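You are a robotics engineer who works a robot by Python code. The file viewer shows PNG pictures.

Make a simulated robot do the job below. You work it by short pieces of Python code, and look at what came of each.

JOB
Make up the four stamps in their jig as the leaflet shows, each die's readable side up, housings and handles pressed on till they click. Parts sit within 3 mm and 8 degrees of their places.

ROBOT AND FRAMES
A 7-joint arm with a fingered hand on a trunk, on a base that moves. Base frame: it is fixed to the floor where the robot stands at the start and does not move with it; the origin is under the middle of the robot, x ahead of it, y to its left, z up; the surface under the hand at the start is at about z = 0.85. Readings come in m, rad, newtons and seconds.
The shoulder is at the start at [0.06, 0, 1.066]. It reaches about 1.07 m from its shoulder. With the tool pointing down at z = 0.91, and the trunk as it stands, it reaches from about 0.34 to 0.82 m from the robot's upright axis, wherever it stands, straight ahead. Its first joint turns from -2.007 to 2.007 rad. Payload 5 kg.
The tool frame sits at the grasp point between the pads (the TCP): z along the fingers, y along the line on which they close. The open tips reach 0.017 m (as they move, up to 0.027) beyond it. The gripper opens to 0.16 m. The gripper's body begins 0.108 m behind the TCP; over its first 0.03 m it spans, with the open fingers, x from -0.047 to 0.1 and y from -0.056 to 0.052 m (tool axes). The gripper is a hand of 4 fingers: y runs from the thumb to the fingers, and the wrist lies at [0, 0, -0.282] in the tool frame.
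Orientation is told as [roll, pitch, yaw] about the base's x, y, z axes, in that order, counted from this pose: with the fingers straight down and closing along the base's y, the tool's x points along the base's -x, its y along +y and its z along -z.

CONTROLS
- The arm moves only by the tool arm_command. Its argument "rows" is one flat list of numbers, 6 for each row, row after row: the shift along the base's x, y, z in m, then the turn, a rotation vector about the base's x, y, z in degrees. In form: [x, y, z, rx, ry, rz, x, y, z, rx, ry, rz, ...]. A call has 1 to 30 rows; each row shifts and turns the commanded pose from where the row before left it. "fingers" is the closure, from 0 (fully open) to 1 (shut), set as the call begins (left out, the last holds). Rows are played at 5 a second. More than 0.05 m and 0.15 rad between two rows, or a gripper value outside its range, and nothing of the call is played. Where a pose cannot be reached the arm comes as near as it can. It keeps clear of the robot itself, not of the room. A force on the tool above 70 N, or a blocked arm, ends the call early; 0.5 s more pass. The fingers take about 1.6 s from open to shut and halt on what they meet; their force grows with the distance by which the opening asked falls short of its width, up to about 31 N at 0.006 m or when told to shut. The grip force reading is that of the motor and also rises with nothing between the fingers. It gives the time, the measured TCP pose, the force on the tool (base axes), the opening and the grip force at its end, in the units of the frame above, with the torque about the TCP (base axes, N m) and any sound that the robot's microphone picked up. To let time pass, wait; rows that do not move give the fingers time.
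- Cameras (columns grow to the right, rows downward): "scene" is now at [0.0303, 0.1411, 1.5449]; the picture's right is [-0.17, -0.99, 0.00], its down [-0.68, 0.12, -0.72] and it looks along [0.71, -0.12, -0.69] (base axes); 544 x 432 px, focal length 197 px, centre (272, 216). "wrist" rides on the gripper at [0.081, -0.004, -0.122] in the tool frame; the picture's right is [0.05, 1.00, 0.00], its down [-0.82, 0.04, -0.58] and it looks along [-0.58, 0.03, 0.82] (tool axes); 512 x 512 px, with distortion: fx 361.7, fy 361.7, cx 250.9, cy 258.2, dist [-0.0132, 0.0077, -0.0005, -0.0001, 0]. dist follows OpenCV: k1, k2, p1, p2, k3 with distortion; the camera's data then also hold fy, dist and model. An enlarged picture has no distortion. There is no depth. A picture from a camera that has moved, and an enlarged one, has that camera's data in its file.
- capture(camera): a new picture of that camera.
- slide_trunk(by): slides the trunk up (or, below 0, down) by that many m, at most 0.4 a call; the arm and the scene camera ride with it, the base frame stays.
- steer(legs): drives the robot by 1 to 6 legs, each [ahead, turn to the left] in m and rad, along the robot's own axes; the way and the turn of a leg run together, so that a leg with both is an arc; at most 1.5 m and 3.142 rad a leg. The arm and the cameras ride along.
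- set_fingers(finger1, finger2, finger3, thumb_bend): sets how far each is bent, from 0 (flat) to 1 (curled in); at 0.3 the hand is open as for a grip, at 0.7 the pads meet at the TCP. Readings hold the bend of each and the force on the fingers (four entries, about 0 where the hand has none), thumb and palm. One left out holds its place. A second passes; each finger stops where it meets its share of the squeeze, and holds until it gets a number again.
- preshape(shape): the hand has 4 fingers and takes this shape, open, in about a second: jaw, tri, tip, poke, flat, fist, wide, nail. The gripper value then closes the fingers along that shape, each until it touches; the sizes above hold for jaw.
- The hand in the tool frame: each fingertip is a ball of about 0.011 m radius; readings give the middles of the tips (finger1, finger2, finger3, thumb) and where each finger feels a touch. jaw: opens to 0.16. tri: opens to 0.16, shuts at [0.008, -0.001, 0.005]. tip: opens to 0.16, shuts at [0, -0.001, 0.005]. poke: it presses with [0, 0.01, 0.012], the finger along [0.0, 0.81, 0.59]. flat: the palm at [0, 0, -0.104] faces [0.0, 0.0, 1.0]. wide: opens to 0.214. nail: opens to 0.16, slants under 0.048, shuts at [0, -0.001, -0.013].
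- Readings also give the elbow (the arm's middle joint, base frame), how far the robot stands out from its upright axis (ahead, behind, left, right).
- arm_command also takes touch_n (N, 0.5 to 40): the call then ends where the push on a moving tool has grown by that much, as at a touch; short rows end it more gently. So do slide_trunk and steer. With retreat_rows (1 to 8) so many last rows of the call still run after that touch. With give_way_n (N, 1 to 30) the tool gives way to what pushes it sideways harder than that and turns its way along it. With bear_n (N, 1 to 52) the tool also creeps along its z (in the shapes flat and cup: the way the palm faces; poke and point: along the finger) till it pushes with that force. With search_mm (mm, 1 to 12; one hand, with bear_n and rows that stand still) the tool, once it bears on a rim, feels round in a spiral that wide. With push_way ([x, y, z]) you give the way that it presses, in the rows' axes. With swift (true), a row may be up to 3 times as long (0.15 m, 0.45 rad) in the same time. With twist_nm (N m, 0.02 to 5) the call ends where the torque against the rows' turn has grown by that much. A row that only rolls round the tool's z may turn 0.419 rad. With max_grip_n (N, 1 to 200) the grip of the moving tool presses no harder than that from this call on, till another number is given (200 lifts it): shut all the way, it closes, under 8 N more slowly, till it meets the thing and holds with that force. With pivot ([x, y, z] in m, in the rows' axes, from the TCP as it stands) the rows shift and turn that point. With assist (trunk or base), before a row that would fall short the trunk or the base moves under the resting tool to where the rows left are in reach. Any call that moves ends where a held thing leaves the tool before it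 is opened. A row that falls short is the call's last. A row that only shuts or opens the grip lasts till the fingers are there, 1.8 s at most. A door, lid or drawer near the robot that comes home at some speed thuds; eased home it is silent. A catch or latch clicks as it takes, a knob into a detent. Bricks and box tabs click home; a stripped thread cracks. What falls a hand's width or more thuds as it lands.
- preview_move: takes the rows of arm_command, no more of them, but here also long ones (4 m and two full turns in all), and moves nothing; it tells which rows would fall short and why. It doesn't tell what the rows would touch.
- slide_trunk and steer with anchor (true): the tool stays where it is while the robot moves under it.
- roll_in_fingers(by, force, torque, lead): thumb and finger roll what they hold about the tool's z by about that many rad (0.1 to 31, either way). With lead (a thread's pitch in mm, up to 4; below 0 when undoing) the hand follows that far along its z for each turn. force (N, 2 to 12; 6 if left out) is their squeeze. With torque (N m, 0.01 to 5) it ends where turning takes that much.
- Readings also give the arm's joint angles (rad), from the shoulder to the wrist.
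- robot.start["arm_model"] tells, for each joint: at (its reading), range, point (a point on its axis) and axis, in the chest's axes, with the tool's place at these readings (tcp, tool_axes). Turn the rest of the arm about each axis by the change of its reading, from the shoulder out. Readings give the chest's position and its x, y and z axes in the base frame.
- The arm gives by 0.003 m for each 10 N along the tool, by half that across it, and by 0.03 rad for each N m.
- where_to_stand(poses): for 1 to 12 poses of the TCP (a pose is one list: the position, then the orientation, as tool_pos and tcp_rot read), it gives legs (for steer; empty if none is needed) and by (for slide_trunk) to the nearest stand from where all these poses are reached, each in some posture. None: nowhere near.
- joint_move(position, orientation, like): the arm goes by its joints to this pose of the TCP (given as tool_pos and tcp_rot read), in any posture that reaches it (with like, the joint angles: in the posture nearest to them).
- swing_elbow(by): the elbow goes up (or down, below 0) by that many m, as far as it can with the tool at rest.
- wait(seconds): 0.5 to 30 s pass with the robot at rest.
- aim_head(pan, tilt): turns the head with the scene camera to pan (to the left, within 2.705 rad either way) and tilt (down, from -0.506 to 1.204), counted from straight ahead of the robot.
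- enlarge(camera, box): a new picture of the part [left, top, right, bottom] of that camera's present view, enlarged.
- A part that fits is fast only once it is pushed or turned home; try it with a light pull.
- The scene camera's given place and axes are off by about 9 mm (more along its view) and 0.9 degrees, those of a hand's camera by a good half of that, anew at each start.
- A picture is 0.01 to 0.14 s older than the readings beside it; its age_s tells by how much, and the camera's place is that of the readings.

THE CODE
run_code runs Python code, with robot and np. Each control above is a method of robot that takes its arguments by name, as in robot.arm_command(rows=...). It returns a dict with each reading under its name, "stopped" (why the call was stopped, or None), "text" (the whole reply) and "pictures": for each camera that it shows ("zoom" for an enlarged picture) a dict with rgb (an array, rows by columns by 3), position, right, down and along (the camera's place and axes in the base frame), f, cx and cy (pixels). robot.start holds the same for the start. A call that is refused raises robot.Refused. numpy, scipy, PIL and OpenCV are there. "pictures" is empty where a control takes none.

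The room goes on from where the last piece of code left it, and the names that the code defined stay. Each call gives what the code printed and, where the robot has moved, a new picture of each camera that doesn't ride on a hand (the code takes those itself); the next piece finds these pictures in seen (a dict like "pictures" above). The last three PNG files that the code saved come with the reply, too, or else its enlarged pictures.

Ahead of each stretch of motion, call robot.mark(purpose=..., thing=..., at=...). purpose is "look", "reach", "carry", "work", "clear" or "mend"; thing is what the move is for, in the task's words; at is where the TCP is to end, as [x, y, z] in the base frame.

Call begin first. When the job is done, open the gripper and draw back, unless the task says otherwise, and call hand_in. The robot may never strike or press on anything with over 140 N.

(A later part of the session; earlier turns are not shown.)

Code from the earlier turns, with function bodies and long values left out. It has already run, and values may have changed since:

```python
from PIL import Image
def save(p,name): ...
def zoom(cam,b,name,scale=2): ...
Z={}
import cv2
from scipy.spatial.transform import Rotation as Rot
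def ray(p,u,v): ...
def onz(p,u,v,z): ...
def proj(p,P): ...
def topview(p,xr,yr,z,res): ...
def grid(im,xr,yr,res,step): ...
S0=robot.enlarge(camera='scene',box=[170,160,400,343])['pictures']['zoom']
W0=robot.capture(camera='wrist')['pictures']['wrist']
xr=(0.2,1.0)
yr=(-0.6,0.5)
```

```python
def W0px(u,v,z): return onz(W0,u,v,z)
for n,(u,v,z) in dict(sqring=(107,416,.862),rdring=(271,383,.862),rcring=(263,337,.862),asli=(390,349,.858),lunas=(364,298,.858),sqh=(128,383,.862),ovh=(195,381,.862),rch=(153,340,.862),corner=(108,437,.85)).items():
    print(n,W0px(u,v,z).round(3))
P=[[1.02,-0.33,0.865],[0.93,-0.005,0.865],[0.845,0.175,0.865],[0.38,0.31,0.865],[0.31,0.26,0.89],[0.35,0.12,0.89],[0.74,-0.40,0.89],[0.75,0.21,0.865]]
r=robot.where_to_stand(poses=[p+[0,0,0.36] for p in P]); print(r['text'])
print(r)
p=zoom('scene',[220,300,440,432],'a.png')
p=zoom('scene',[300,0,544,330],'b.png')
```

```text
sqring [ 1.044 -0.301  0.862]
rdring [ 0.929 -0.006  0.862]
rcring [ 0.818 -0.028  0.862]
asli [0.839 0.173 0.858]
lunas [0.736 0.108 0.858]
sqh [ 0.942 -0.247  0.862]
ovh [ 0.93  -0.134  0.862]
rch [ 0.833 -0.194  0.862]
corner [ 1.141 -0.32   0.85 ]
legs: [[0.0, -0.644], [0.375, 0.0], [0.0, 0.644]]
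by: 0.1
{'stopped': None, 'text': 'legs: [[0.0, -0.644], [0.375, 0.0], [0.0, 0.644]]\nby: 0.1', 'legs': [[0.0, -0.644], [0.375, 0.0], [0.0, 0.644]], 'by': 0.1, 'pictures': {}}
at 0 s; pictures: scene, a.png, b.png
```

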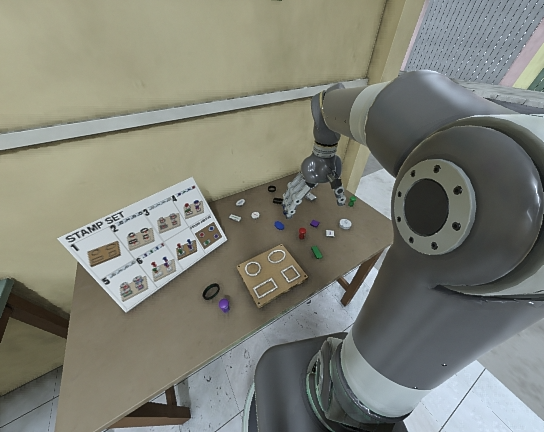

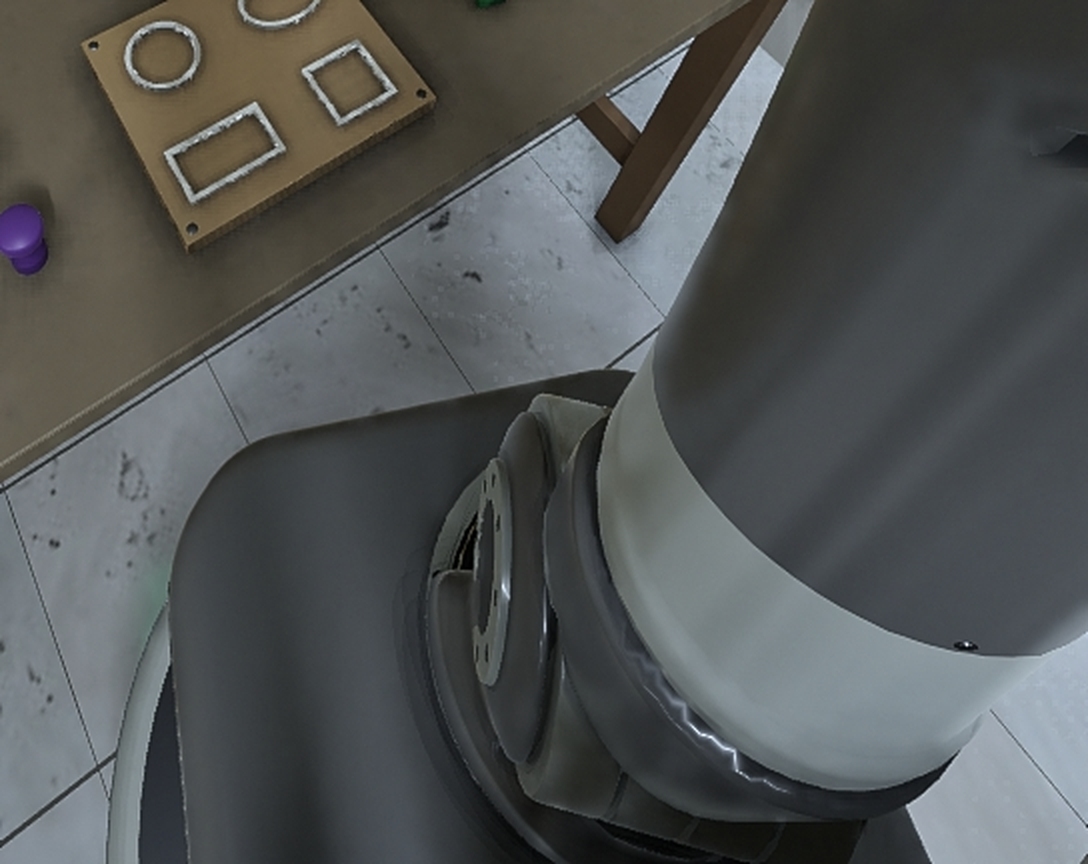

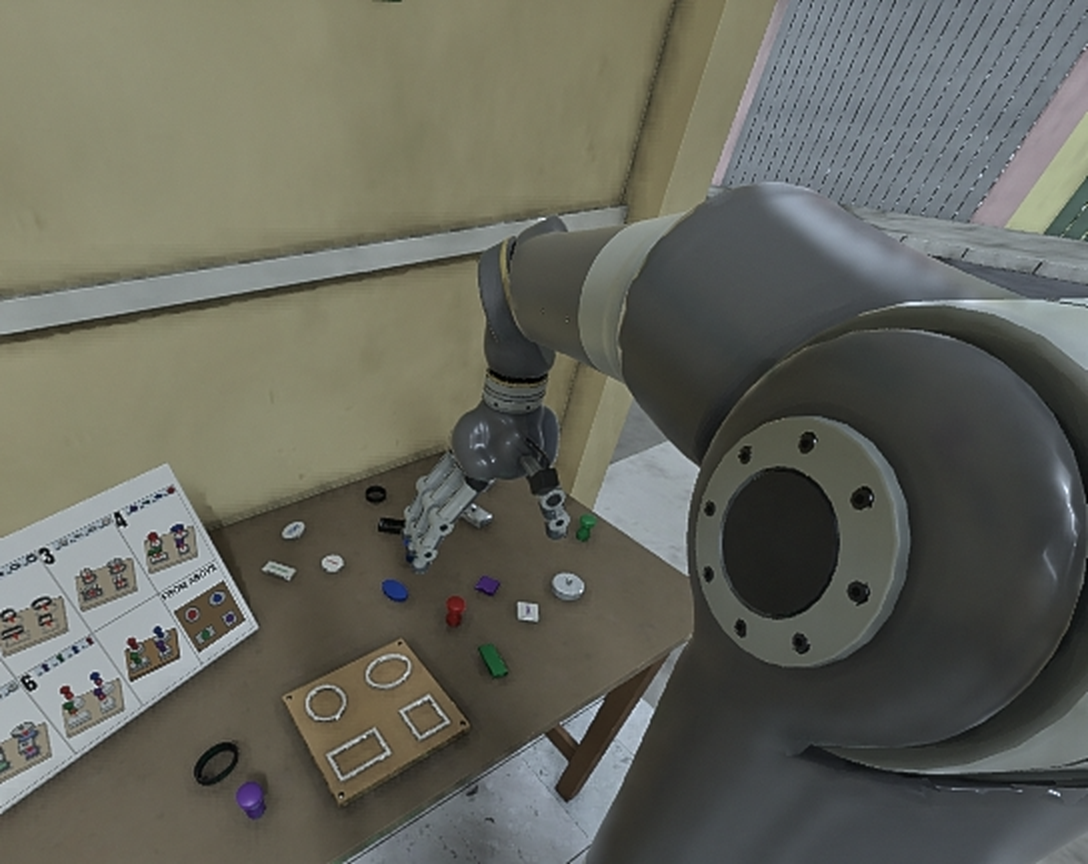

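```python
pz=robot.enlarge(camera='scene',box=[220,300,440,432])['pictures']['zoom']
for z in [0.95,0.85,0.75,0.6,0.45,0.3,0.1]:
    print(z,[onz(pz,u/2,v/2,z)[:2].round(3).tolist() for u,v in [(262,437),(200,490),(170,600),(190,860),(590,372),(635,373),(165,605),(125,700),(108,860)]])
print('leg',[onz(pz,u/2,v/2,z).round(3).tolist() for (u,v,z) in [(595,217,0),(618,241,0),(595,217,0.1),(618,241,0.1),(690,40,0.5),(690,40,0.6),(690,40,0.4)]])
E=[onz(pz,u/2,v/2,0.85) for u,v in [(0,465),(380,222),(725,5)]]
print(np.round(E,3))
p=zoom('scene',[380,280,544,432],'b.png')
```

```text
0.95 [[0.164, 0.115], [0.147, 0.15], [0.107, 0.17], [0.022, 0.171], [0.164, -0.066], [0.159, -0.09], [0.105, 0.172], [0.075, 0.193], [0.028, 0.204]]
0.85 [[0.187, 0.111], [0.167, 0.152], [0.119, 0.175], [0.021, 0.176], [0.186, -0.101], [0.181, -0.129], [0.118, 0.178], [0.083, 0.202], [0.028, 0.215]]
0.75 [[0.209, 0.107], [0.186, 0.153], [0.132, 0.18], [0.019, 0.181], [0.209, -0.136], [0.203, -0.168], [0.13, 0.183], [0.09, 0.211], [0.027, 0.225]]
0.6 [[0.243, 0.1], [0.216, 0.156], [0.151, 0.187], [0.017, 0.188], [0.242, -0.189], [0.235, -0.227], [0.149, 0.191], [0.102, 0.224], [0.027, 0.241]]
0.45 [[0.277, 0.094], [0.245, 0.158], [0.171, 0.194], [0.015, 0.195], [0.276, -0.241], [0.268, -0.285], [0.168, 0.199], [0.113, 0.238], [0.026, 0.257]]
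0.3 [[0.311, 0.087], [0.275, 0.16], [0.19, 0.201], [0.013, 0.203], [0.31, -0.293], [0.3, -0.343], [0.187, 0.207], [0.124, 0.251], [0.025, 0.273]]
0.1 [[0.356, 0.079], [0.314, 0.163], [0.215, 0.211], [0.011, 0.213], [0.355, -0.363], [0.343, -0.421], [0.212, 0.217], [0.14, 0.268], [0.025, 0.294]]
leg [[0.582, -0.496, 0.0], [0.541, -0.516, 0.0], [0.547, -0.455, 0.1], [0.508, -0.473, 0.1], [0.588, -0.496, 0.5], [0.535, -0.435, 0.6], [0.642, -0.557, 0.4]]
[[ 0.199  0.269  0.85 ]
 [ 0.301  0.006  0.85 ]
 [ 0.428 -0.328  0.85 ]]
at 0 s; pictures: b.png
```

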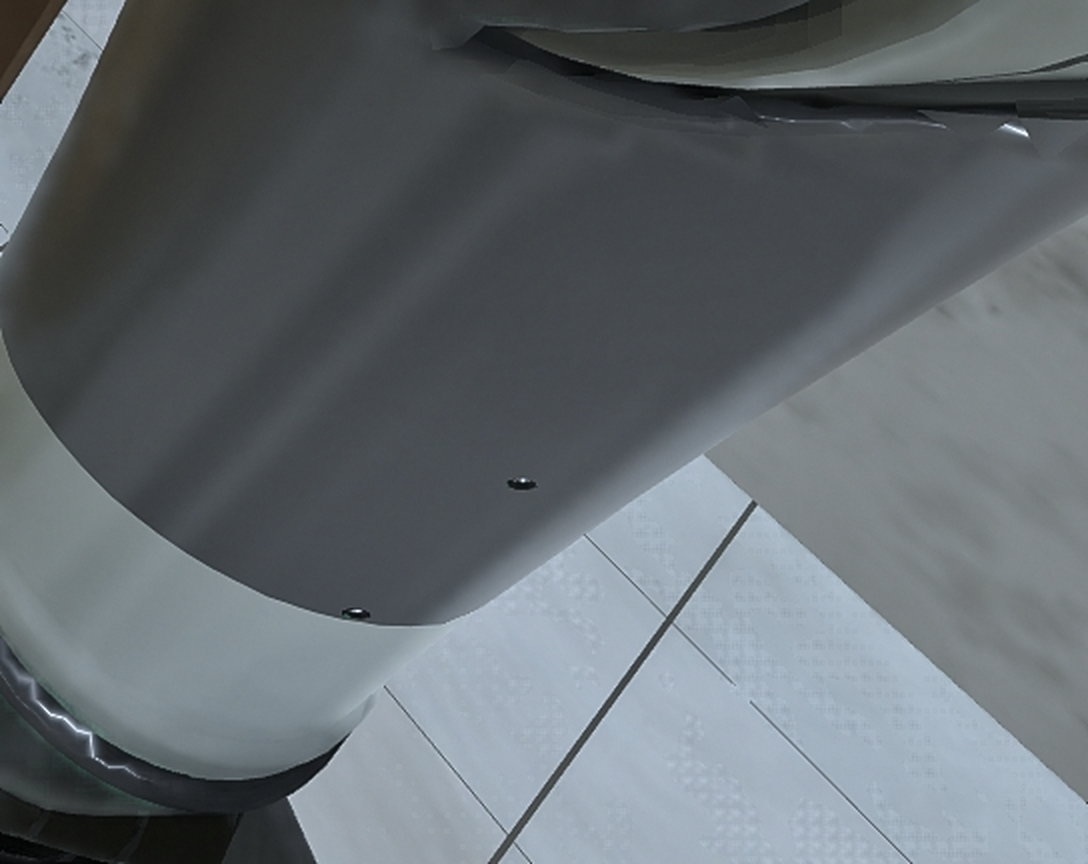

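```python
from scipy.optimize import least_squares
from scipy.ndimage import map_coordinates, gaussian_filter
def outline(kind,a,b,n=96):
    # half sizes a (along yaw), b ; returns pts (n,2), outward normals
    if kind=='e':
        t=np.linspace(0,2*np.pi,n,endpoint=False)
        P=np.stack([a*np.cos(t),b*np.sin(t)],1); N=np.stack([np.cos(t)/a,np.sin(t)/b],1); N/=np.linalg.norm(N,axis=1)[:,None]
    else:
        m=n//4; s=np.linspace(-0.88,0.88,m); o=np.ones(m)
        P=np.concatenate([np.stack([a*o,b*s],1),np.stack([-a*s,b*o],1),np.stack([-a*o,-b*s],1),np.stack([a*s,-b*o],1)])
        N=np.concatenate([np.tile([1,0],(m,1)),np.tile([0,1],(m,1)),np.tile([-1,0],(m,1)),np.tile([0,-1],(m,1))]).astype(float)
    return P,N
def Rz(a): 
    c,s=np.cos(a),np.sin(a); return np.array([[c,-s,0],[s,c,0],[0,0,1.]])
def curve(kind,a,b,z,n=96,c=(0,0)):
    P,N=outline(kind,a,b,n); P=P+np.array(c)
    return np.c_[P,np.full(len(P),z)],np.c_[N,np.zeros(len(P))]
def zoom_at(cam,p,P,size,camfix=None):
    # enlarge round the 3D point P; size = half width in m
    uv=proj(p,P); d=(np.array(P)-p['position'])@p['along']; h=size/d*p['f']
    H,W=p['rgb'].shape[:2]
    h=max(h,W/12); hv=h*H/W
    u=np.clip(uv[0],h,W-h); v=np.clip(uv[1],hv,H-hv)
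    return robot.enlarge(camera=cam,box=[int(round(u-h)),int(round(v-hv)),int(round(u+h)),int(round(v+hv))])['pictures']['zoom']
SC=robot.capture(camera='scene')['pictures']['scene']
Z['ovring']=zoom_at('scene',SC,[0.36,0.29,0.86],0.05)
Z['jig0']=Z['c']
def tv(p,c,half,z,name,res=None,step=0.02,g=True):
    res=res or half*2/900
    xr=(c[0]-half,c[0]+half); yr=(c[1]-half,c[1]+half)
    im=topview(p,xr,yr,z,res)
    if g: im=grid(im,xr,yr,res,step)
    Image.fromarray(im).save(name)
tv(Z['ovring'],[0.36,0.29],0.08,0.86,'a.png')
tv(Z['c'],[0.42,0.08],0.14,0.872,'b.png')
Image.fromarray(Z['ovring']['rgb']).resize((1632,1296),Image.LANCZOS).crop((400,200,1300,1100)).save('c.png')
```

```text
at 0 s; pictures: a.png, b.png, c.png
```

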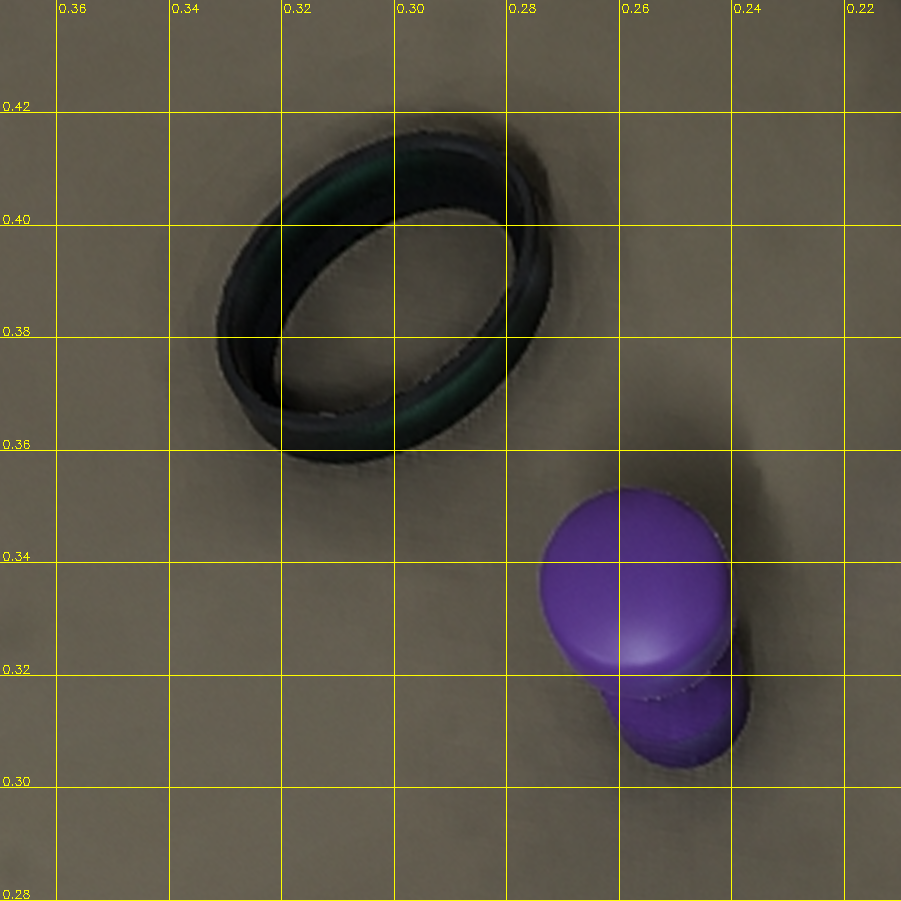

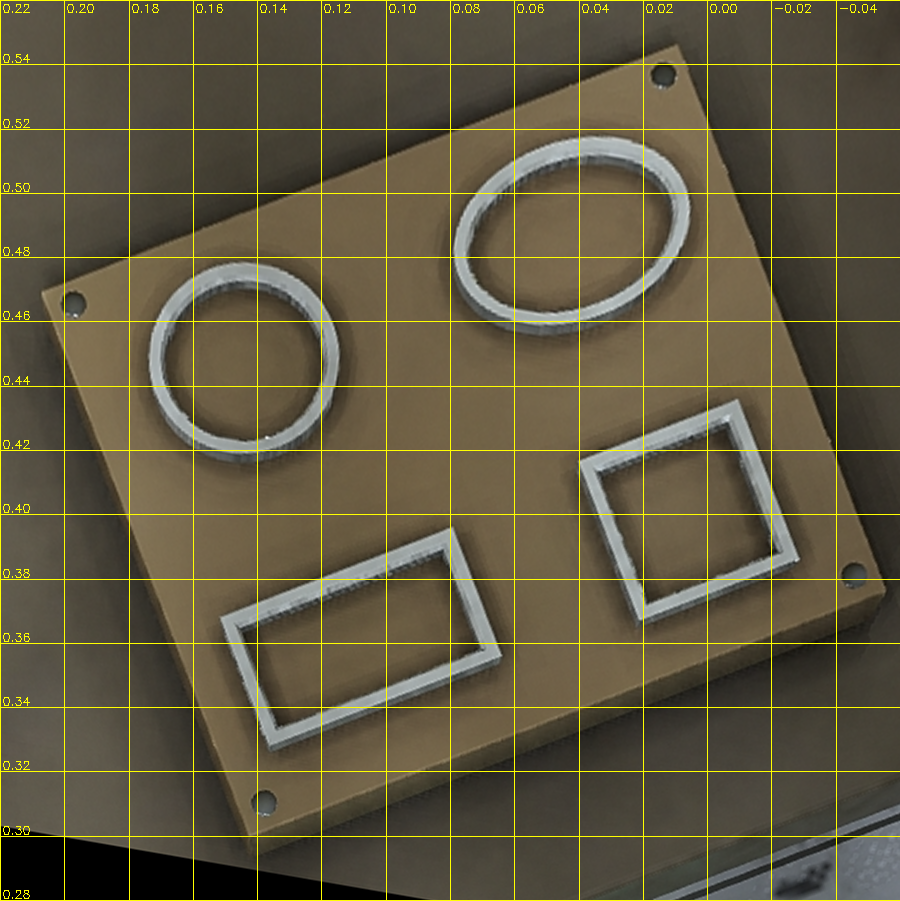

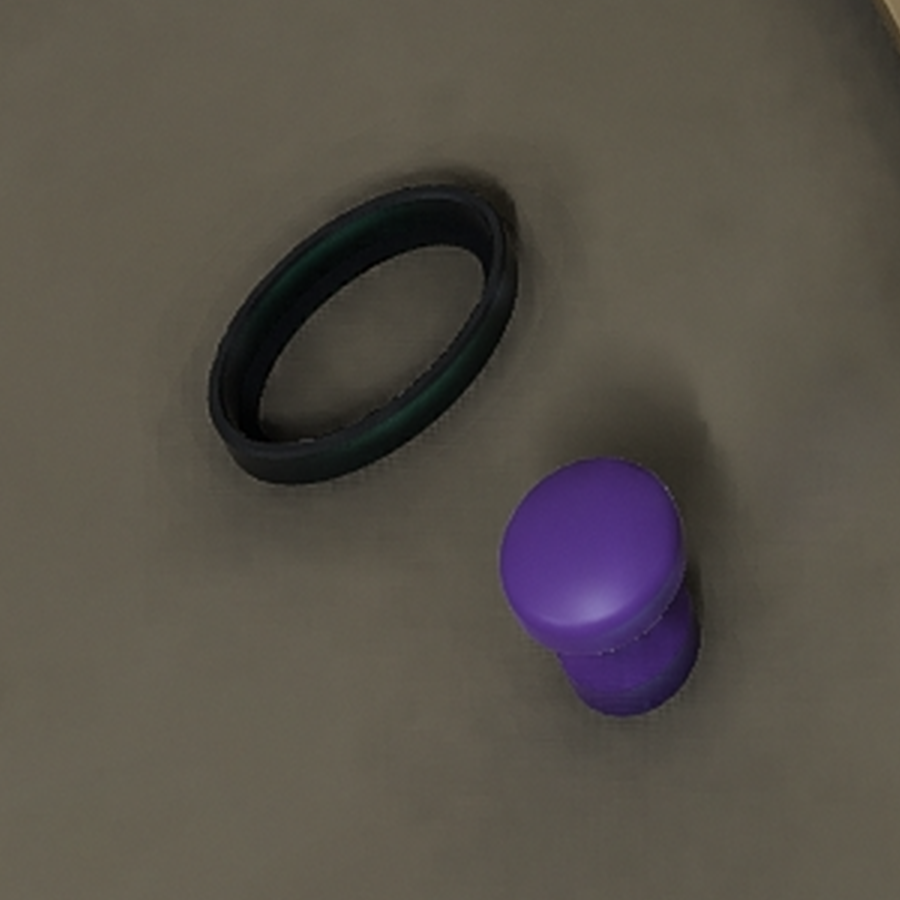

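```python
def prep(p,sig=1.0):
    key=('_g',sig)
    if key not in p:
        p[key]=np.stack([gaussian_filter(p['rgb'][...,i].astype(float),sig) for i in range(3)],-1)
    return p[key]
def imgnormal(p,P,N):
    T=np.cross([0,0,1.],N) if not isinstance(N,tuple) else N[1]
    Nn=N if not isinstance(N,tuple) else N[0]
    uv=proj(p,P); t=proj(p,P+1e-4*T)-uv; t/=np.linalg.norm(t,axis=1)[:,None]
    n=np.stack([t[:,1],-t[:,0]],1); s=np.sign(((proj(p,P+1e-4*Nn)-uv)*n).sum(1)); return uv,n*s[:,None]
def find_edges(p,uv,n,srch,sign,sig=1.0,thr=1.0,w=None):
    g=prep(p,sig); H,W=g.shape[:2]
    s=np.arange(-srch-1,srch+1.01,0.25)
    t=np.stack([-n[:,1],n[:,0]],1)
    prof=0
    for o in (-1.5,0,1.5):
        Q=uv[:,None,:]+s[None,:,None]*n[:,None,:]+o*t[:,None,:]
        prof=prof+np.stack([map_coordinates(g[...,i],[Q[...,1],Q[...,0]],order=1,mode='nearest') for i in range(3)],-1)/3
    d=(prof[:,8:]-prof[:,:-8])/2; sm=s[4:-4]
    if w is not None: m=(d@np.array(w,float))*np.reshape(sign,(-1,1))
    else:
        sg=np.broadcast_to(np.reshape(sign,(-1,1)),(len(uv),1))
        m=np.where(sg==0,np.linalg.norm(d,axis=2)/1.732,d.mean(2)*sg)
    k=np.argmax(m*(1-0.35*(sm/srch)**2),1); ii=np.arange(len(k)); pk=m[ii,k]
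    # centroid refinement
    off=np.zeros(len(k))
    for j in range(len(k)):
        lo=hi=k[j]; th=0.6*pk[j]
        while lo>0 and m[j,lo-1]>th: lo-=1
        while hi<m.shape[1]-1 and m[j,hi+1]>th: hi+=1
        ww=np.maximum(m[j,lo:hi+1]-th,1e-9); off[j]=(ww*sm[lo:hi+1]).sum()/ww.sum()
    ok=(pk>thr)&(k>0)&(k<len(sm)-1)&(uv[:,0]>3)&(uv[:,0]<W-4)&(uv[:,1]>3)&(uv[:,1]<H-4)
    return uv+off[:,None]*n,ok,pk
def fit(model,x0,free,pics,srch=(10,5,3),sig=1.0,thr=1.0,prior=None,show=None,verbose=True,fs=0.7):
    # model(x,pic)-> list of (P,N,sign,visible[,w]); x dict
    x=dict(x0)
    for sr in srch:
        obs=[]
        for p in pics:
            o=[]
            for c in model(x,p):
                P,N,sign,vis=c[:4]
                uv,n=imgnormal(p,P,N); q,ok,pk=find_edges(p,uv,n,sr,sign,sig,thr,c[4] if len(c)>4 else None)
                ok&=vis
                if 'mask' in p:
                    ij=np.clip(q.round().astype(int),0,[p['mask'].shape[1]-1,p['mask'].shape[0]-1]); ok&=p['mask'][ij[:,1],ij[:,0]]
                o.append((q,n,ok))
            obs.append(o)
        def res(v):
            y=dict(x); y.update(zip(free,v)); r=[]
            for p,o in zip(pics,obs):
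                for c,(q,n,ok) in zip(model(y,p),o):
                    r.append(((proj(p,c[0][ok])-q[ok])*n[ok]).sum(1))
            if prior: r.append(np.array([(y[k]-m)/s for k,(m,s) in prior.items()]))
            return np.concatenate(r)
        s=least_squares(res,[x[k] for k in free],loss='cauchy',f_scale=max(fs,sr/5),x_scale=[0.03 if k in('yaw','rx','ry') else 0.001 for k in free])
        x.update(zip(free,s.x))
    r=res(s.x); x['_med']=np.median(np.abs(r)); x['_n']=len(r)
    if verbose: print({k:round(float(x[k]),4) for k in free},'n',len(r),'med',round(x['_med'],2),'inl',round(np.mean(np.abs(r)<1.5),2))
    if show:
        ims=[]
        for p,o in zip(pics,obs):
            cs=model(x,p); U=np.concatenate([proj(p,c[0]) for c in cs]); lo=np.maximum(U.min(0)-25,0).astype(int); hi=np.minimum(U.max(0)+25,p['rgb'].shape[1::-1]).astype(int)
            k=(800 if len(pics)==1 else 600)/max(hi-lo)
            im=cv2.resize((255*(p['rgb'][lo[1]:hi[1],lo[0]:hi[0]]/255.)**0.7).astype(np.uint8),None,fx=k,fy=k,interpolation=cv2.INTER_CUBIC)
            for c,(q,n,ok) in zip(cs,o):
                for u in proj(p,c[0])[c[3]]: cv2.circle(im,tuple(((u-lo+0.5)*k-0.5).round().astype(int).tolist()),1,(255,0,0),-1)
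                for u in q[ok]: cv2.circle(im,tuple(((u-lo+0.5)*k-0.5).round().astype(int).tolist()),1,(0,255,0),-1)
            ims.append(im)
        h=max(i.shape[0] for i in ims); Image.fromarray(np.hstack([np.pad(i,((0,h-i.shape[0]),(0,4),(0,0))) for i in ims])).save(show)
    return x
def place(x,P,N):
    R=Rz(x['yaw'])
    if 'rx' in x: R=Rot.from_rotvec([x['rx'],x['ry'],0]).as_matrix()@R
    return P@R.T+np.array([x['x'],x['y'],x['z']]),N@R.T
def facing(p,P,N):
    d=p['position']-P; d/=np.linalg.norm(d,axis=1)[:,None]; return (d*N).sum(1)
def rim_model(x,p):
    # z = top of rim; a,b inner half sizes; w wall
    Po,No=place(x,*curve(x['k'],x['a']+x['w'],x['b']+x['w'],0)); Pi,Ni=place(x,*curve(x['k'],x['a'],x['b'],0))
    return [(Po,No,-1,np.ones(len(Po),bool)),(Pi,Ni,1,np.ones(len(Po),bool))]
YJ=np.radians(-69)
rims={}
for n,k,c,a,b in [('round','e',(0.449,0.144),0.025,0.025),('oval','e',(0.488,0.042),0.034,0.024),('rect','r',(0.362,0.108),0.034,0.017),('sq','r',(0.401,0.0055),0.022,0.022)]:
    rims[n]=fit(rim_model,dict(k=k,x=c[0],y=c[1],z=0.872,yaw=YJ,a=a,b=b,w=0.004),['x','y','a','b','w']+([] if n=='round' else['yaw']),[Z['c']],srch=(4,3,2),show='a.png' if n=='oval' else 'b.png' if n=='sq' else None,sig=0.6)
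def ring_model(x,p):
    # z = bottom; silhouette only
    Pt,N=place(x,*curve(x['k'],x['a'],x['b'],x['h'])); Pb,_=place(x,*curve(x['k'],x['a'],x['b'],0)); f=facing(p,Pt,N)
    Pi,Ni=place(x,*curve(x['k'],x['a']-x['w'],x['b']-x['w'],x['h'])); Pl,Nl=place(x,*curve(x['k'],x['a']-x['l'],x['b']-x['l'],0))
    out=[(Pt,N,1,f<-0.03),(Pb,N,1,f>0.03)]
    if x.get('inner',True):
        out+=[(Pi,Ni,-1,(f>0.1)&inside(x,p,Pi,x['l']+0.001,0)),(Pl,Nl,-1,(f<-0.1)&inside(x,p,Pl,x['w']+0.001,x['h']))]
    return out
def inside(x,p,P,inset,h):
    o=p['position']; d=P-o; Q=o+d*((x['z']+h-o[2])/d[:,2])[:,None]; L=(Q-[x['x'],x['y'],0])@Rz(x['yaw'])
    a,b=x['a']-inset,x['b']-inset
    return ((L[:,0]/a)**2+(L[:,1]/b)**2<1) if x['k']=='e' else (abs(L[:,0])<a)&(abs(L[:,1])<b)
xo=fit(ring_model,dict(k='e',x=0.388,y=0.302,z=0.85,yaw=np.radians(-52),a=0.0315,b=0.0215,h=0.0145,w=0.002,l=0.004),['x','y','yaw','a','b','h','w','l'],[Z['ovring']],srch=(6,3,2),show='c.png',sig=0.6)
```

```text
{'x': 0.4483, 'y': 0.1443, 'a': 0.0251, 'b': 0.0249, 'w': 0.0045} n 192 med 0.5 inl 1.0
{'x': 0.4877, 'y': 0.0424, 'a': 0.0331, 'b': 0.0229, 'w': 0.0046, 'yaw': -1.2107} n 192 med 0.51 inl 1.0
{'x': 0.3616, 'y': 0.1081, 'a': 0.0342, 'b': 0.0167, 'w': 0.0047, 'yaw': -1.203} n 192 med 0.5 inl 1.0
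{'x': 0.401, 'y': 0.0061, 'a': 0.022, 'b': 0.022, 'w': 0.0046, 'yaw': -1.202} n 192 med 0.54 inl 1.0
{'x': 0.3888, 'y': 0.3022, 'yaw': -0.8912, 'a': 0.0323, 'b': 0.0219, 'h': 0.0126, 'w': 0.0029, 'l': 0.007} n 160 med 0.07 inl 0.99
at 0 s; pictures: a.png, b.png, c.png
```

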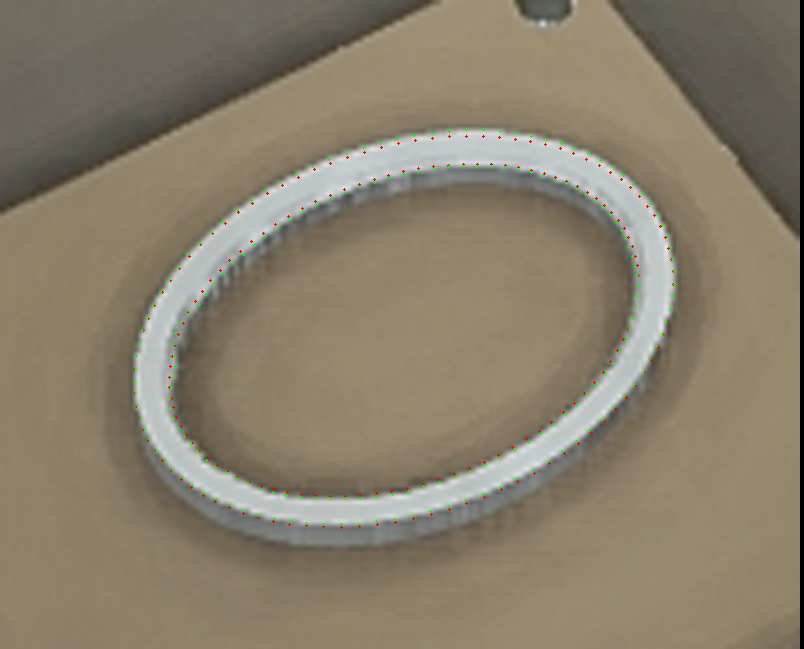

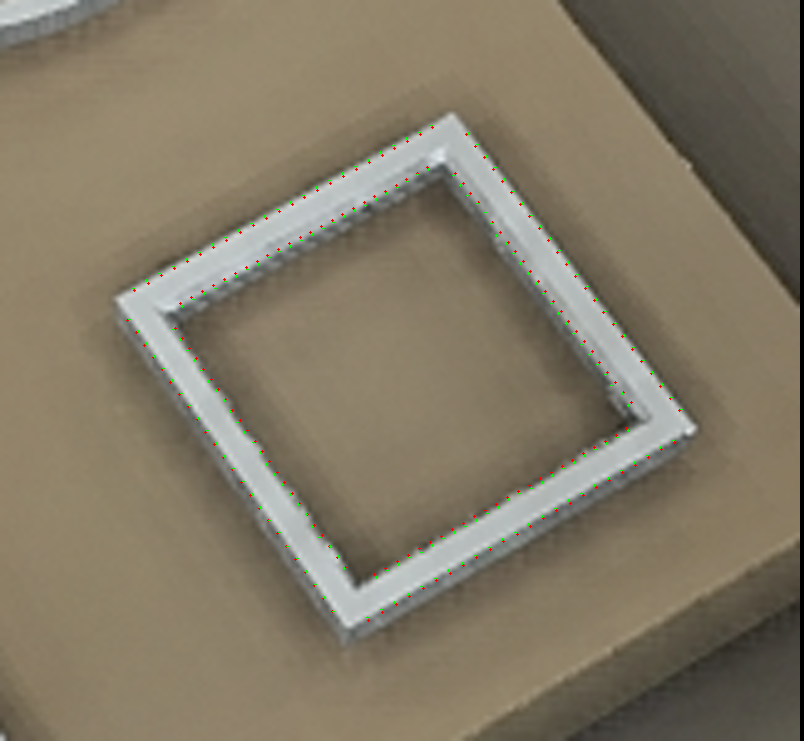

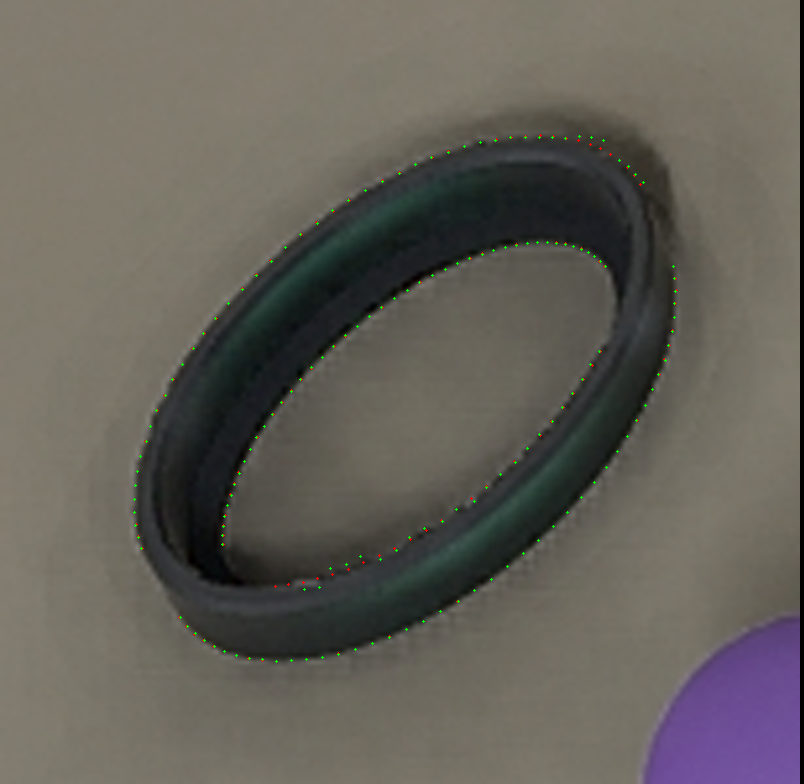

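```python
R0=np.diag([-1.,1,-1])
ST={'r':robot.start}
LOG=[]
def Rof(rpy): return Rot.from_euler('xyz',rpy).as_matrix()@R0
def Ryaw(deg,tilt=0): return Rz(np.radians(deg))@Rot.from_euler('y',-np.radians(tilt)).as_matrix()@R0  # tilt>0: fingers point away from camera side
def pose(): r=ST['r']; return np.array(r['tool_pos'],float),Rof(r['tcp_rot'])
def brief(r):
    keys=['time_s','tool_pos','tcp_rot','ft_force','ft_torque','width','finger_force']
    print(' '.join(f"{k}={r.get(k)}" for k in keys),'STOP:' if r.get('stopped') else '',r.get('stopped') or '')
    for l in r['text'].split('\n'):
        k=l.split(':')[0]
        if k not in keys+['shape','bend','finger forces','fingertips','joint angles','elbow','trunk travel left (down, up)','robot x, y, heading','stands out','chest position','chest axes','head pan, tilt']: print('   >',l)
def upd(r,q=False):
    ST['r']=r; LOG.append({k:v for k,v in r.items() if k!='pictures'})
    if not q: brief(r)
    return r
def rows_from(p0,Ra,Ps,Rs):
    rows=[]
    for P,R in zip(Ps,Rs):
        rows+=list(P-p0)+list(np.degrees(Rot.from_matrix(R@Ra.T).as_rotvec())); p0,Ra=P,R
    return [float(round(v,6)) for v in rows]
def ease(s,a=0.25):
    # trapezoid speed
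    s=np.asarray(s,float); v=1/(1-a)
    return np.where(s<a,v*s*s/(2*a),np.where(s>1-a,1-v*(1-s)**2/(2*a),v*(s-a/2)))
def plan(P1,R1=None,up=0,down=0,vmax=0.045,wmax=0.14,turn=None,start=None,rwin=(0,1),nmin=2):
    p0,Ra=start or pose(); P1=np.array(P1,float); R1=Ra if R1 is None else R1
    s=np.linspace(0,1,400)[:,None]
    c1=p0+[0,0,up] if up else p0+(P1-p0)/3; c2=P1+[0,0,down] if down else P1+(p0-P1)/3
    B=(1-s)**3*p0+3*s*(1-s)**2*c1+3*s*s*(1-s)*c2+s**3*P1
    # yaw part and rest
    ya=np.arctan2(Ra[1,1],Ra[0,1]); yb=np.arctan2(R1[1,1],R1[0,1]); dy=(yb-ya+np.pi)%(2*np.pi)-np.pi
    if turn is not None: dy+=2*np.pi*round((np.radians(turn)-dy)/(2*np.pi))
    rest=Rot.from_matrix((Rz(dy)@Ra).T@R1).as_rotvec()
    u=np.clip((s[:,0]-rwin[0])/(rwin[1]-rwin[0]),0,1)
    ang=np.hypot(dy,np.linalg.norm(rest))
    cost=np.r_[0,np.cumsum(np.maximum(np.linalg.norm(np.diff(B,axis=0),axis=1)/vmax,np.diff(u)*ang/wmax)+1e-9)]
    T=cost[-1]; a=min(0.3,1.5/max(T,1e-6)); n=max(nmin,int(np.ceil(T/(1-a))))
    e=ease(np.arange(1,n+1)/n,a)*T
    Ps=np.stack([np.interp(e,cost,B[:,i]) for i in range(3)],1); us=np.interp(e,cost,u)
    Rs=[Rz(dy*k)@Ra@Rot.from_rotvec(rest*k).as_matrix() for k in us]
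    return rows_from(p0,Ra,Ps,Rs),Ps
def go(P1,R1=None,fingers=None,q=False,extra=None,**kw):
    rows,Ps=plan(P1,R1,**kw); extra=dict(extra or {})
    if fingers is not None: extra['fingers']=float(fingers)
    for i in range(0,len(rows),180):
        r=upd(robot.arm_command(rows=rows[i:i+180],**extra),q)
        if r['stopped']: break
    return r
def prev(P1,R1=None,**kw):
    rows,Ps=plan(P1,R1,**kw); print(len(rows)//6,'rows',robot.preview_move(rows=rows[:180])['text'])
PICS=[]
def snap(tag=''):
    r=robot.capture(camera='wrist'); p=r['pictures']['wrist']; p['tag']=tag; p['tool']=pose(); p['reading']=LOG[-1] if LOG else None; PICS.append(p); return p
W0['tag']='start'; W0['tool']=pose(); PICS.append(W0)
tgt=[0.375,0.312,0.98]
prev(tgt,Ryaw(-51),down=0.08)
robot.mark(purpose='reach',thing='oval ring',at=[0.378,0.31,0.868])
r=upd(robot.preshape(shape='tip')); print(r['text'])
r=go(tgt,Ryaw(-51),down=0.08,fingers=0.58); print(r['text'])
p=snap('ovring_hover'); save(p,'a.png')
```

```text
12 rows every row is in reach
fingertips at the last pose, as now bent (base frame): [[0.426, 0.393, 0.973], [0.445, 0.369, 0.973], [0.464, 0.346, 0.973], [0.304, 0.255, 0.976]]
time_s=0.9 tool_pos=[0.4908, -0.063, 1.1166] tcp_rot=[0.0, 0.0, 0.0] ft_force=[0.5, -0.1, -0.2] ft_torque=[0.03, -0.03, 0.01] width=0.1597 finger_force=0.0  
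time_s: 0.9
tool_pos: [0.4908, -0.063, 1.1166]
tcp_rot: [0.0, 0.0, 0.0]
ft_force: [0.5, -0.1, -0.2]
ft_torque: [0.03, -0.03, 0.01]
width: 0.1597
finger_force: 0.0
shape: tip
bend: [0.06, 0.3, 0.06, 0.25]
finger forces: [0.0, 0.0, 0.1, 0.1, 0.1, 0.0]
fingertips: [[0.03, 0.1178, -0.0087], [-0.0003, 0.0899, 0.0075], [-0.0296, 0.1183, -0.0086], [0.0005, -0.0926, 0.0046]]
joint angles: [0.377, 0.012, 0.236, 1.798, -0.475, 1.59, -2.183]
elbow: [0.102, -0.006, 1.4518]
trunk travel left (down, up): [-0.675, 0.315]
robot x, y, heading: [-0.0034, -0.0031, -0.001]
stands out: [0.556, 0.302, 0.345, 0.345]
chest position: [-0.0004, -0.0002, 1.0661]
chest axes: [[1.0, 0.0, 0.0], [0.0, 1.0, 0.0], [0.0, 0.0, 1.0]]
head pan, tilt: [-0.171, 0.763]
time_s=3.7 tool_pos=[0.3726, 0.3132, 0.9793] tcp_rot=[-0.006, 0.0, -0.892] ft_force=[-0.1, 0.3, -0.2] ft_torque=[0.04, -0.02, -0.02] width=0.0668 finger_force=0.1  
   > joints allow a turn about the tool's z of: [3.142, -3.316]
time_s: 3.7
tool_pos: [0.3726, 0.3132, 0.9793]
tcp_rot: [-0.006, 0.0, -0.892]
ft_force: [-0.1, 0.3, -0.2]
ft_torque: [0.04, -0.02, -0.02]
width: 0.0668
finger_force: 0.1
shape: tip
bend: [0.02, 0.53, 0.02, 0.54]
finger forces: [0.1, 0.1, 0.1, 0.0, 0.0, 0.0]
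fingertips: [[0.03, 0.1231, -0.0131], [-0.0009, 0.0442, 0.0065], [-0.031, 0.1232, -0.0126], [0.0002, -0.0455, 0.0048]]
joint angles: [-0.147, 0.18, 0.695, 2.009, -0.457, 1.176, -0.093]
elbow: [0.1569, 0.0392, 1.4388]
joints allow a turn about the tool's z of: [3.142, -3.316]
trunk travel left (down, up): [-0.675, 0.315]
robot x, y, heading: [-0.0034, -0.0031, -0.001]
stands out: [0.507, 0.302, 0.431, 0.345]
chest position: [-0.0005, -0.0002, 1.0661]
chest axes: [[1.0, 0.0, 0.0], [0.0, 1.0, 0.0], [0.0, 0.0, 1.0]]
head pan, tilt: [-0.171, 0.763]
at 4 s; pictures: scene, a.png
```

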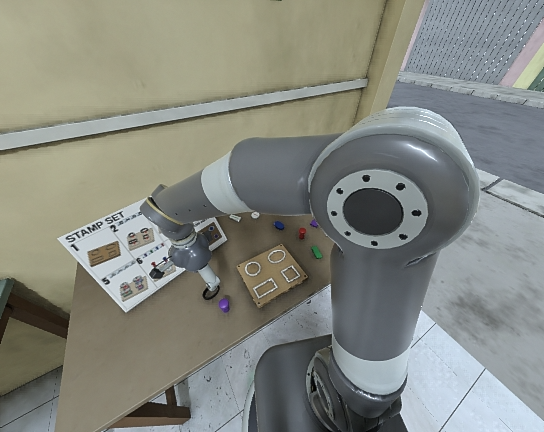

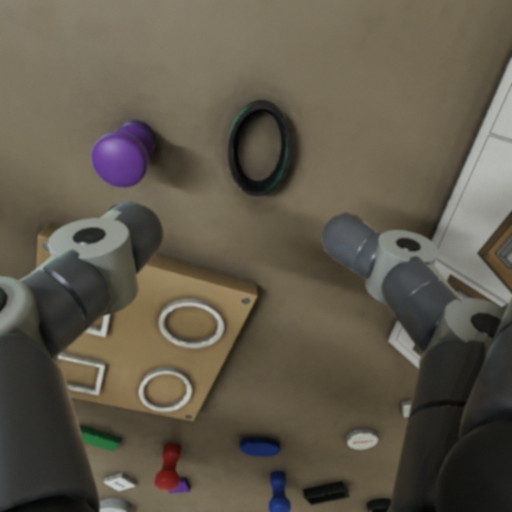

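```python
def wz(box,tag=''):
    p=robot.enlarge(camera='wrist',box=[int(round(b)) for b in box])['pictures']['zoom']; p['tool']=pose(); p['tag']=tag; return p
H1=PICS[-1]
H1z={'ring':wz([80,70,310,300]),'jig':wz([40,230,270,460]),'far':wz([60,330,242,512]),'far2':wz([230,330,412,512]),'tips':wz([60,80,440,460])}
S1=seen['scene']
print({k:v for k,v in H1.items() if k in('position','right','down','along')})
pt,Rt=pose(); print(Rt.T@(H1['position']-pt),Rt.T@H1['right'],Rt.T@H1['down'],Rt.T@H1['along'])
pt,Rt=W0['tool']; print(Rt.T@(W0['position']-pt),Rt.T@W0['right'],Rt.T@W0['down'],Rt.T@W0['along'])
Image.fromarray(H1z['ring']['rgb']).resize((1024,1024),Image.LANCZOS).save('a.png')
Image.fromarray(H1z['jig']['rgb']).resize((1024,1024),Image.LANCZOS).save('b.png')
Z['hand1']=zoom('scene',[140,230,240,310],'c.png')
```

```text
{'position': array([0.3189, 0.3724, 1.1018]), 'right': array([ 0.7457,  0.6662, -0.0055]), 'down': array([ 0.5462, -0.6066,  0.5775]), 'along': array([ 0.3814, -0.4337, -0.8164])}
[ 0.07979298 -0.00536207 -0.12247003] [ 5.03301054e-02  9.98693055e-01 -4.92131236e-04] [-0.81506967  0.0407997  -0.5777552 ] [-0.57702581  0.0294512   0.81623799]
[ 0.0817 -0.0039 -0.1211] [5.150e-02 9.987e-01 6.000e-04] [-0.8161  0.0425 -0.5763] [-0.5756  0.0292  0.8172]
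at 4 s; pictures: a.png, b.png, c.png
```

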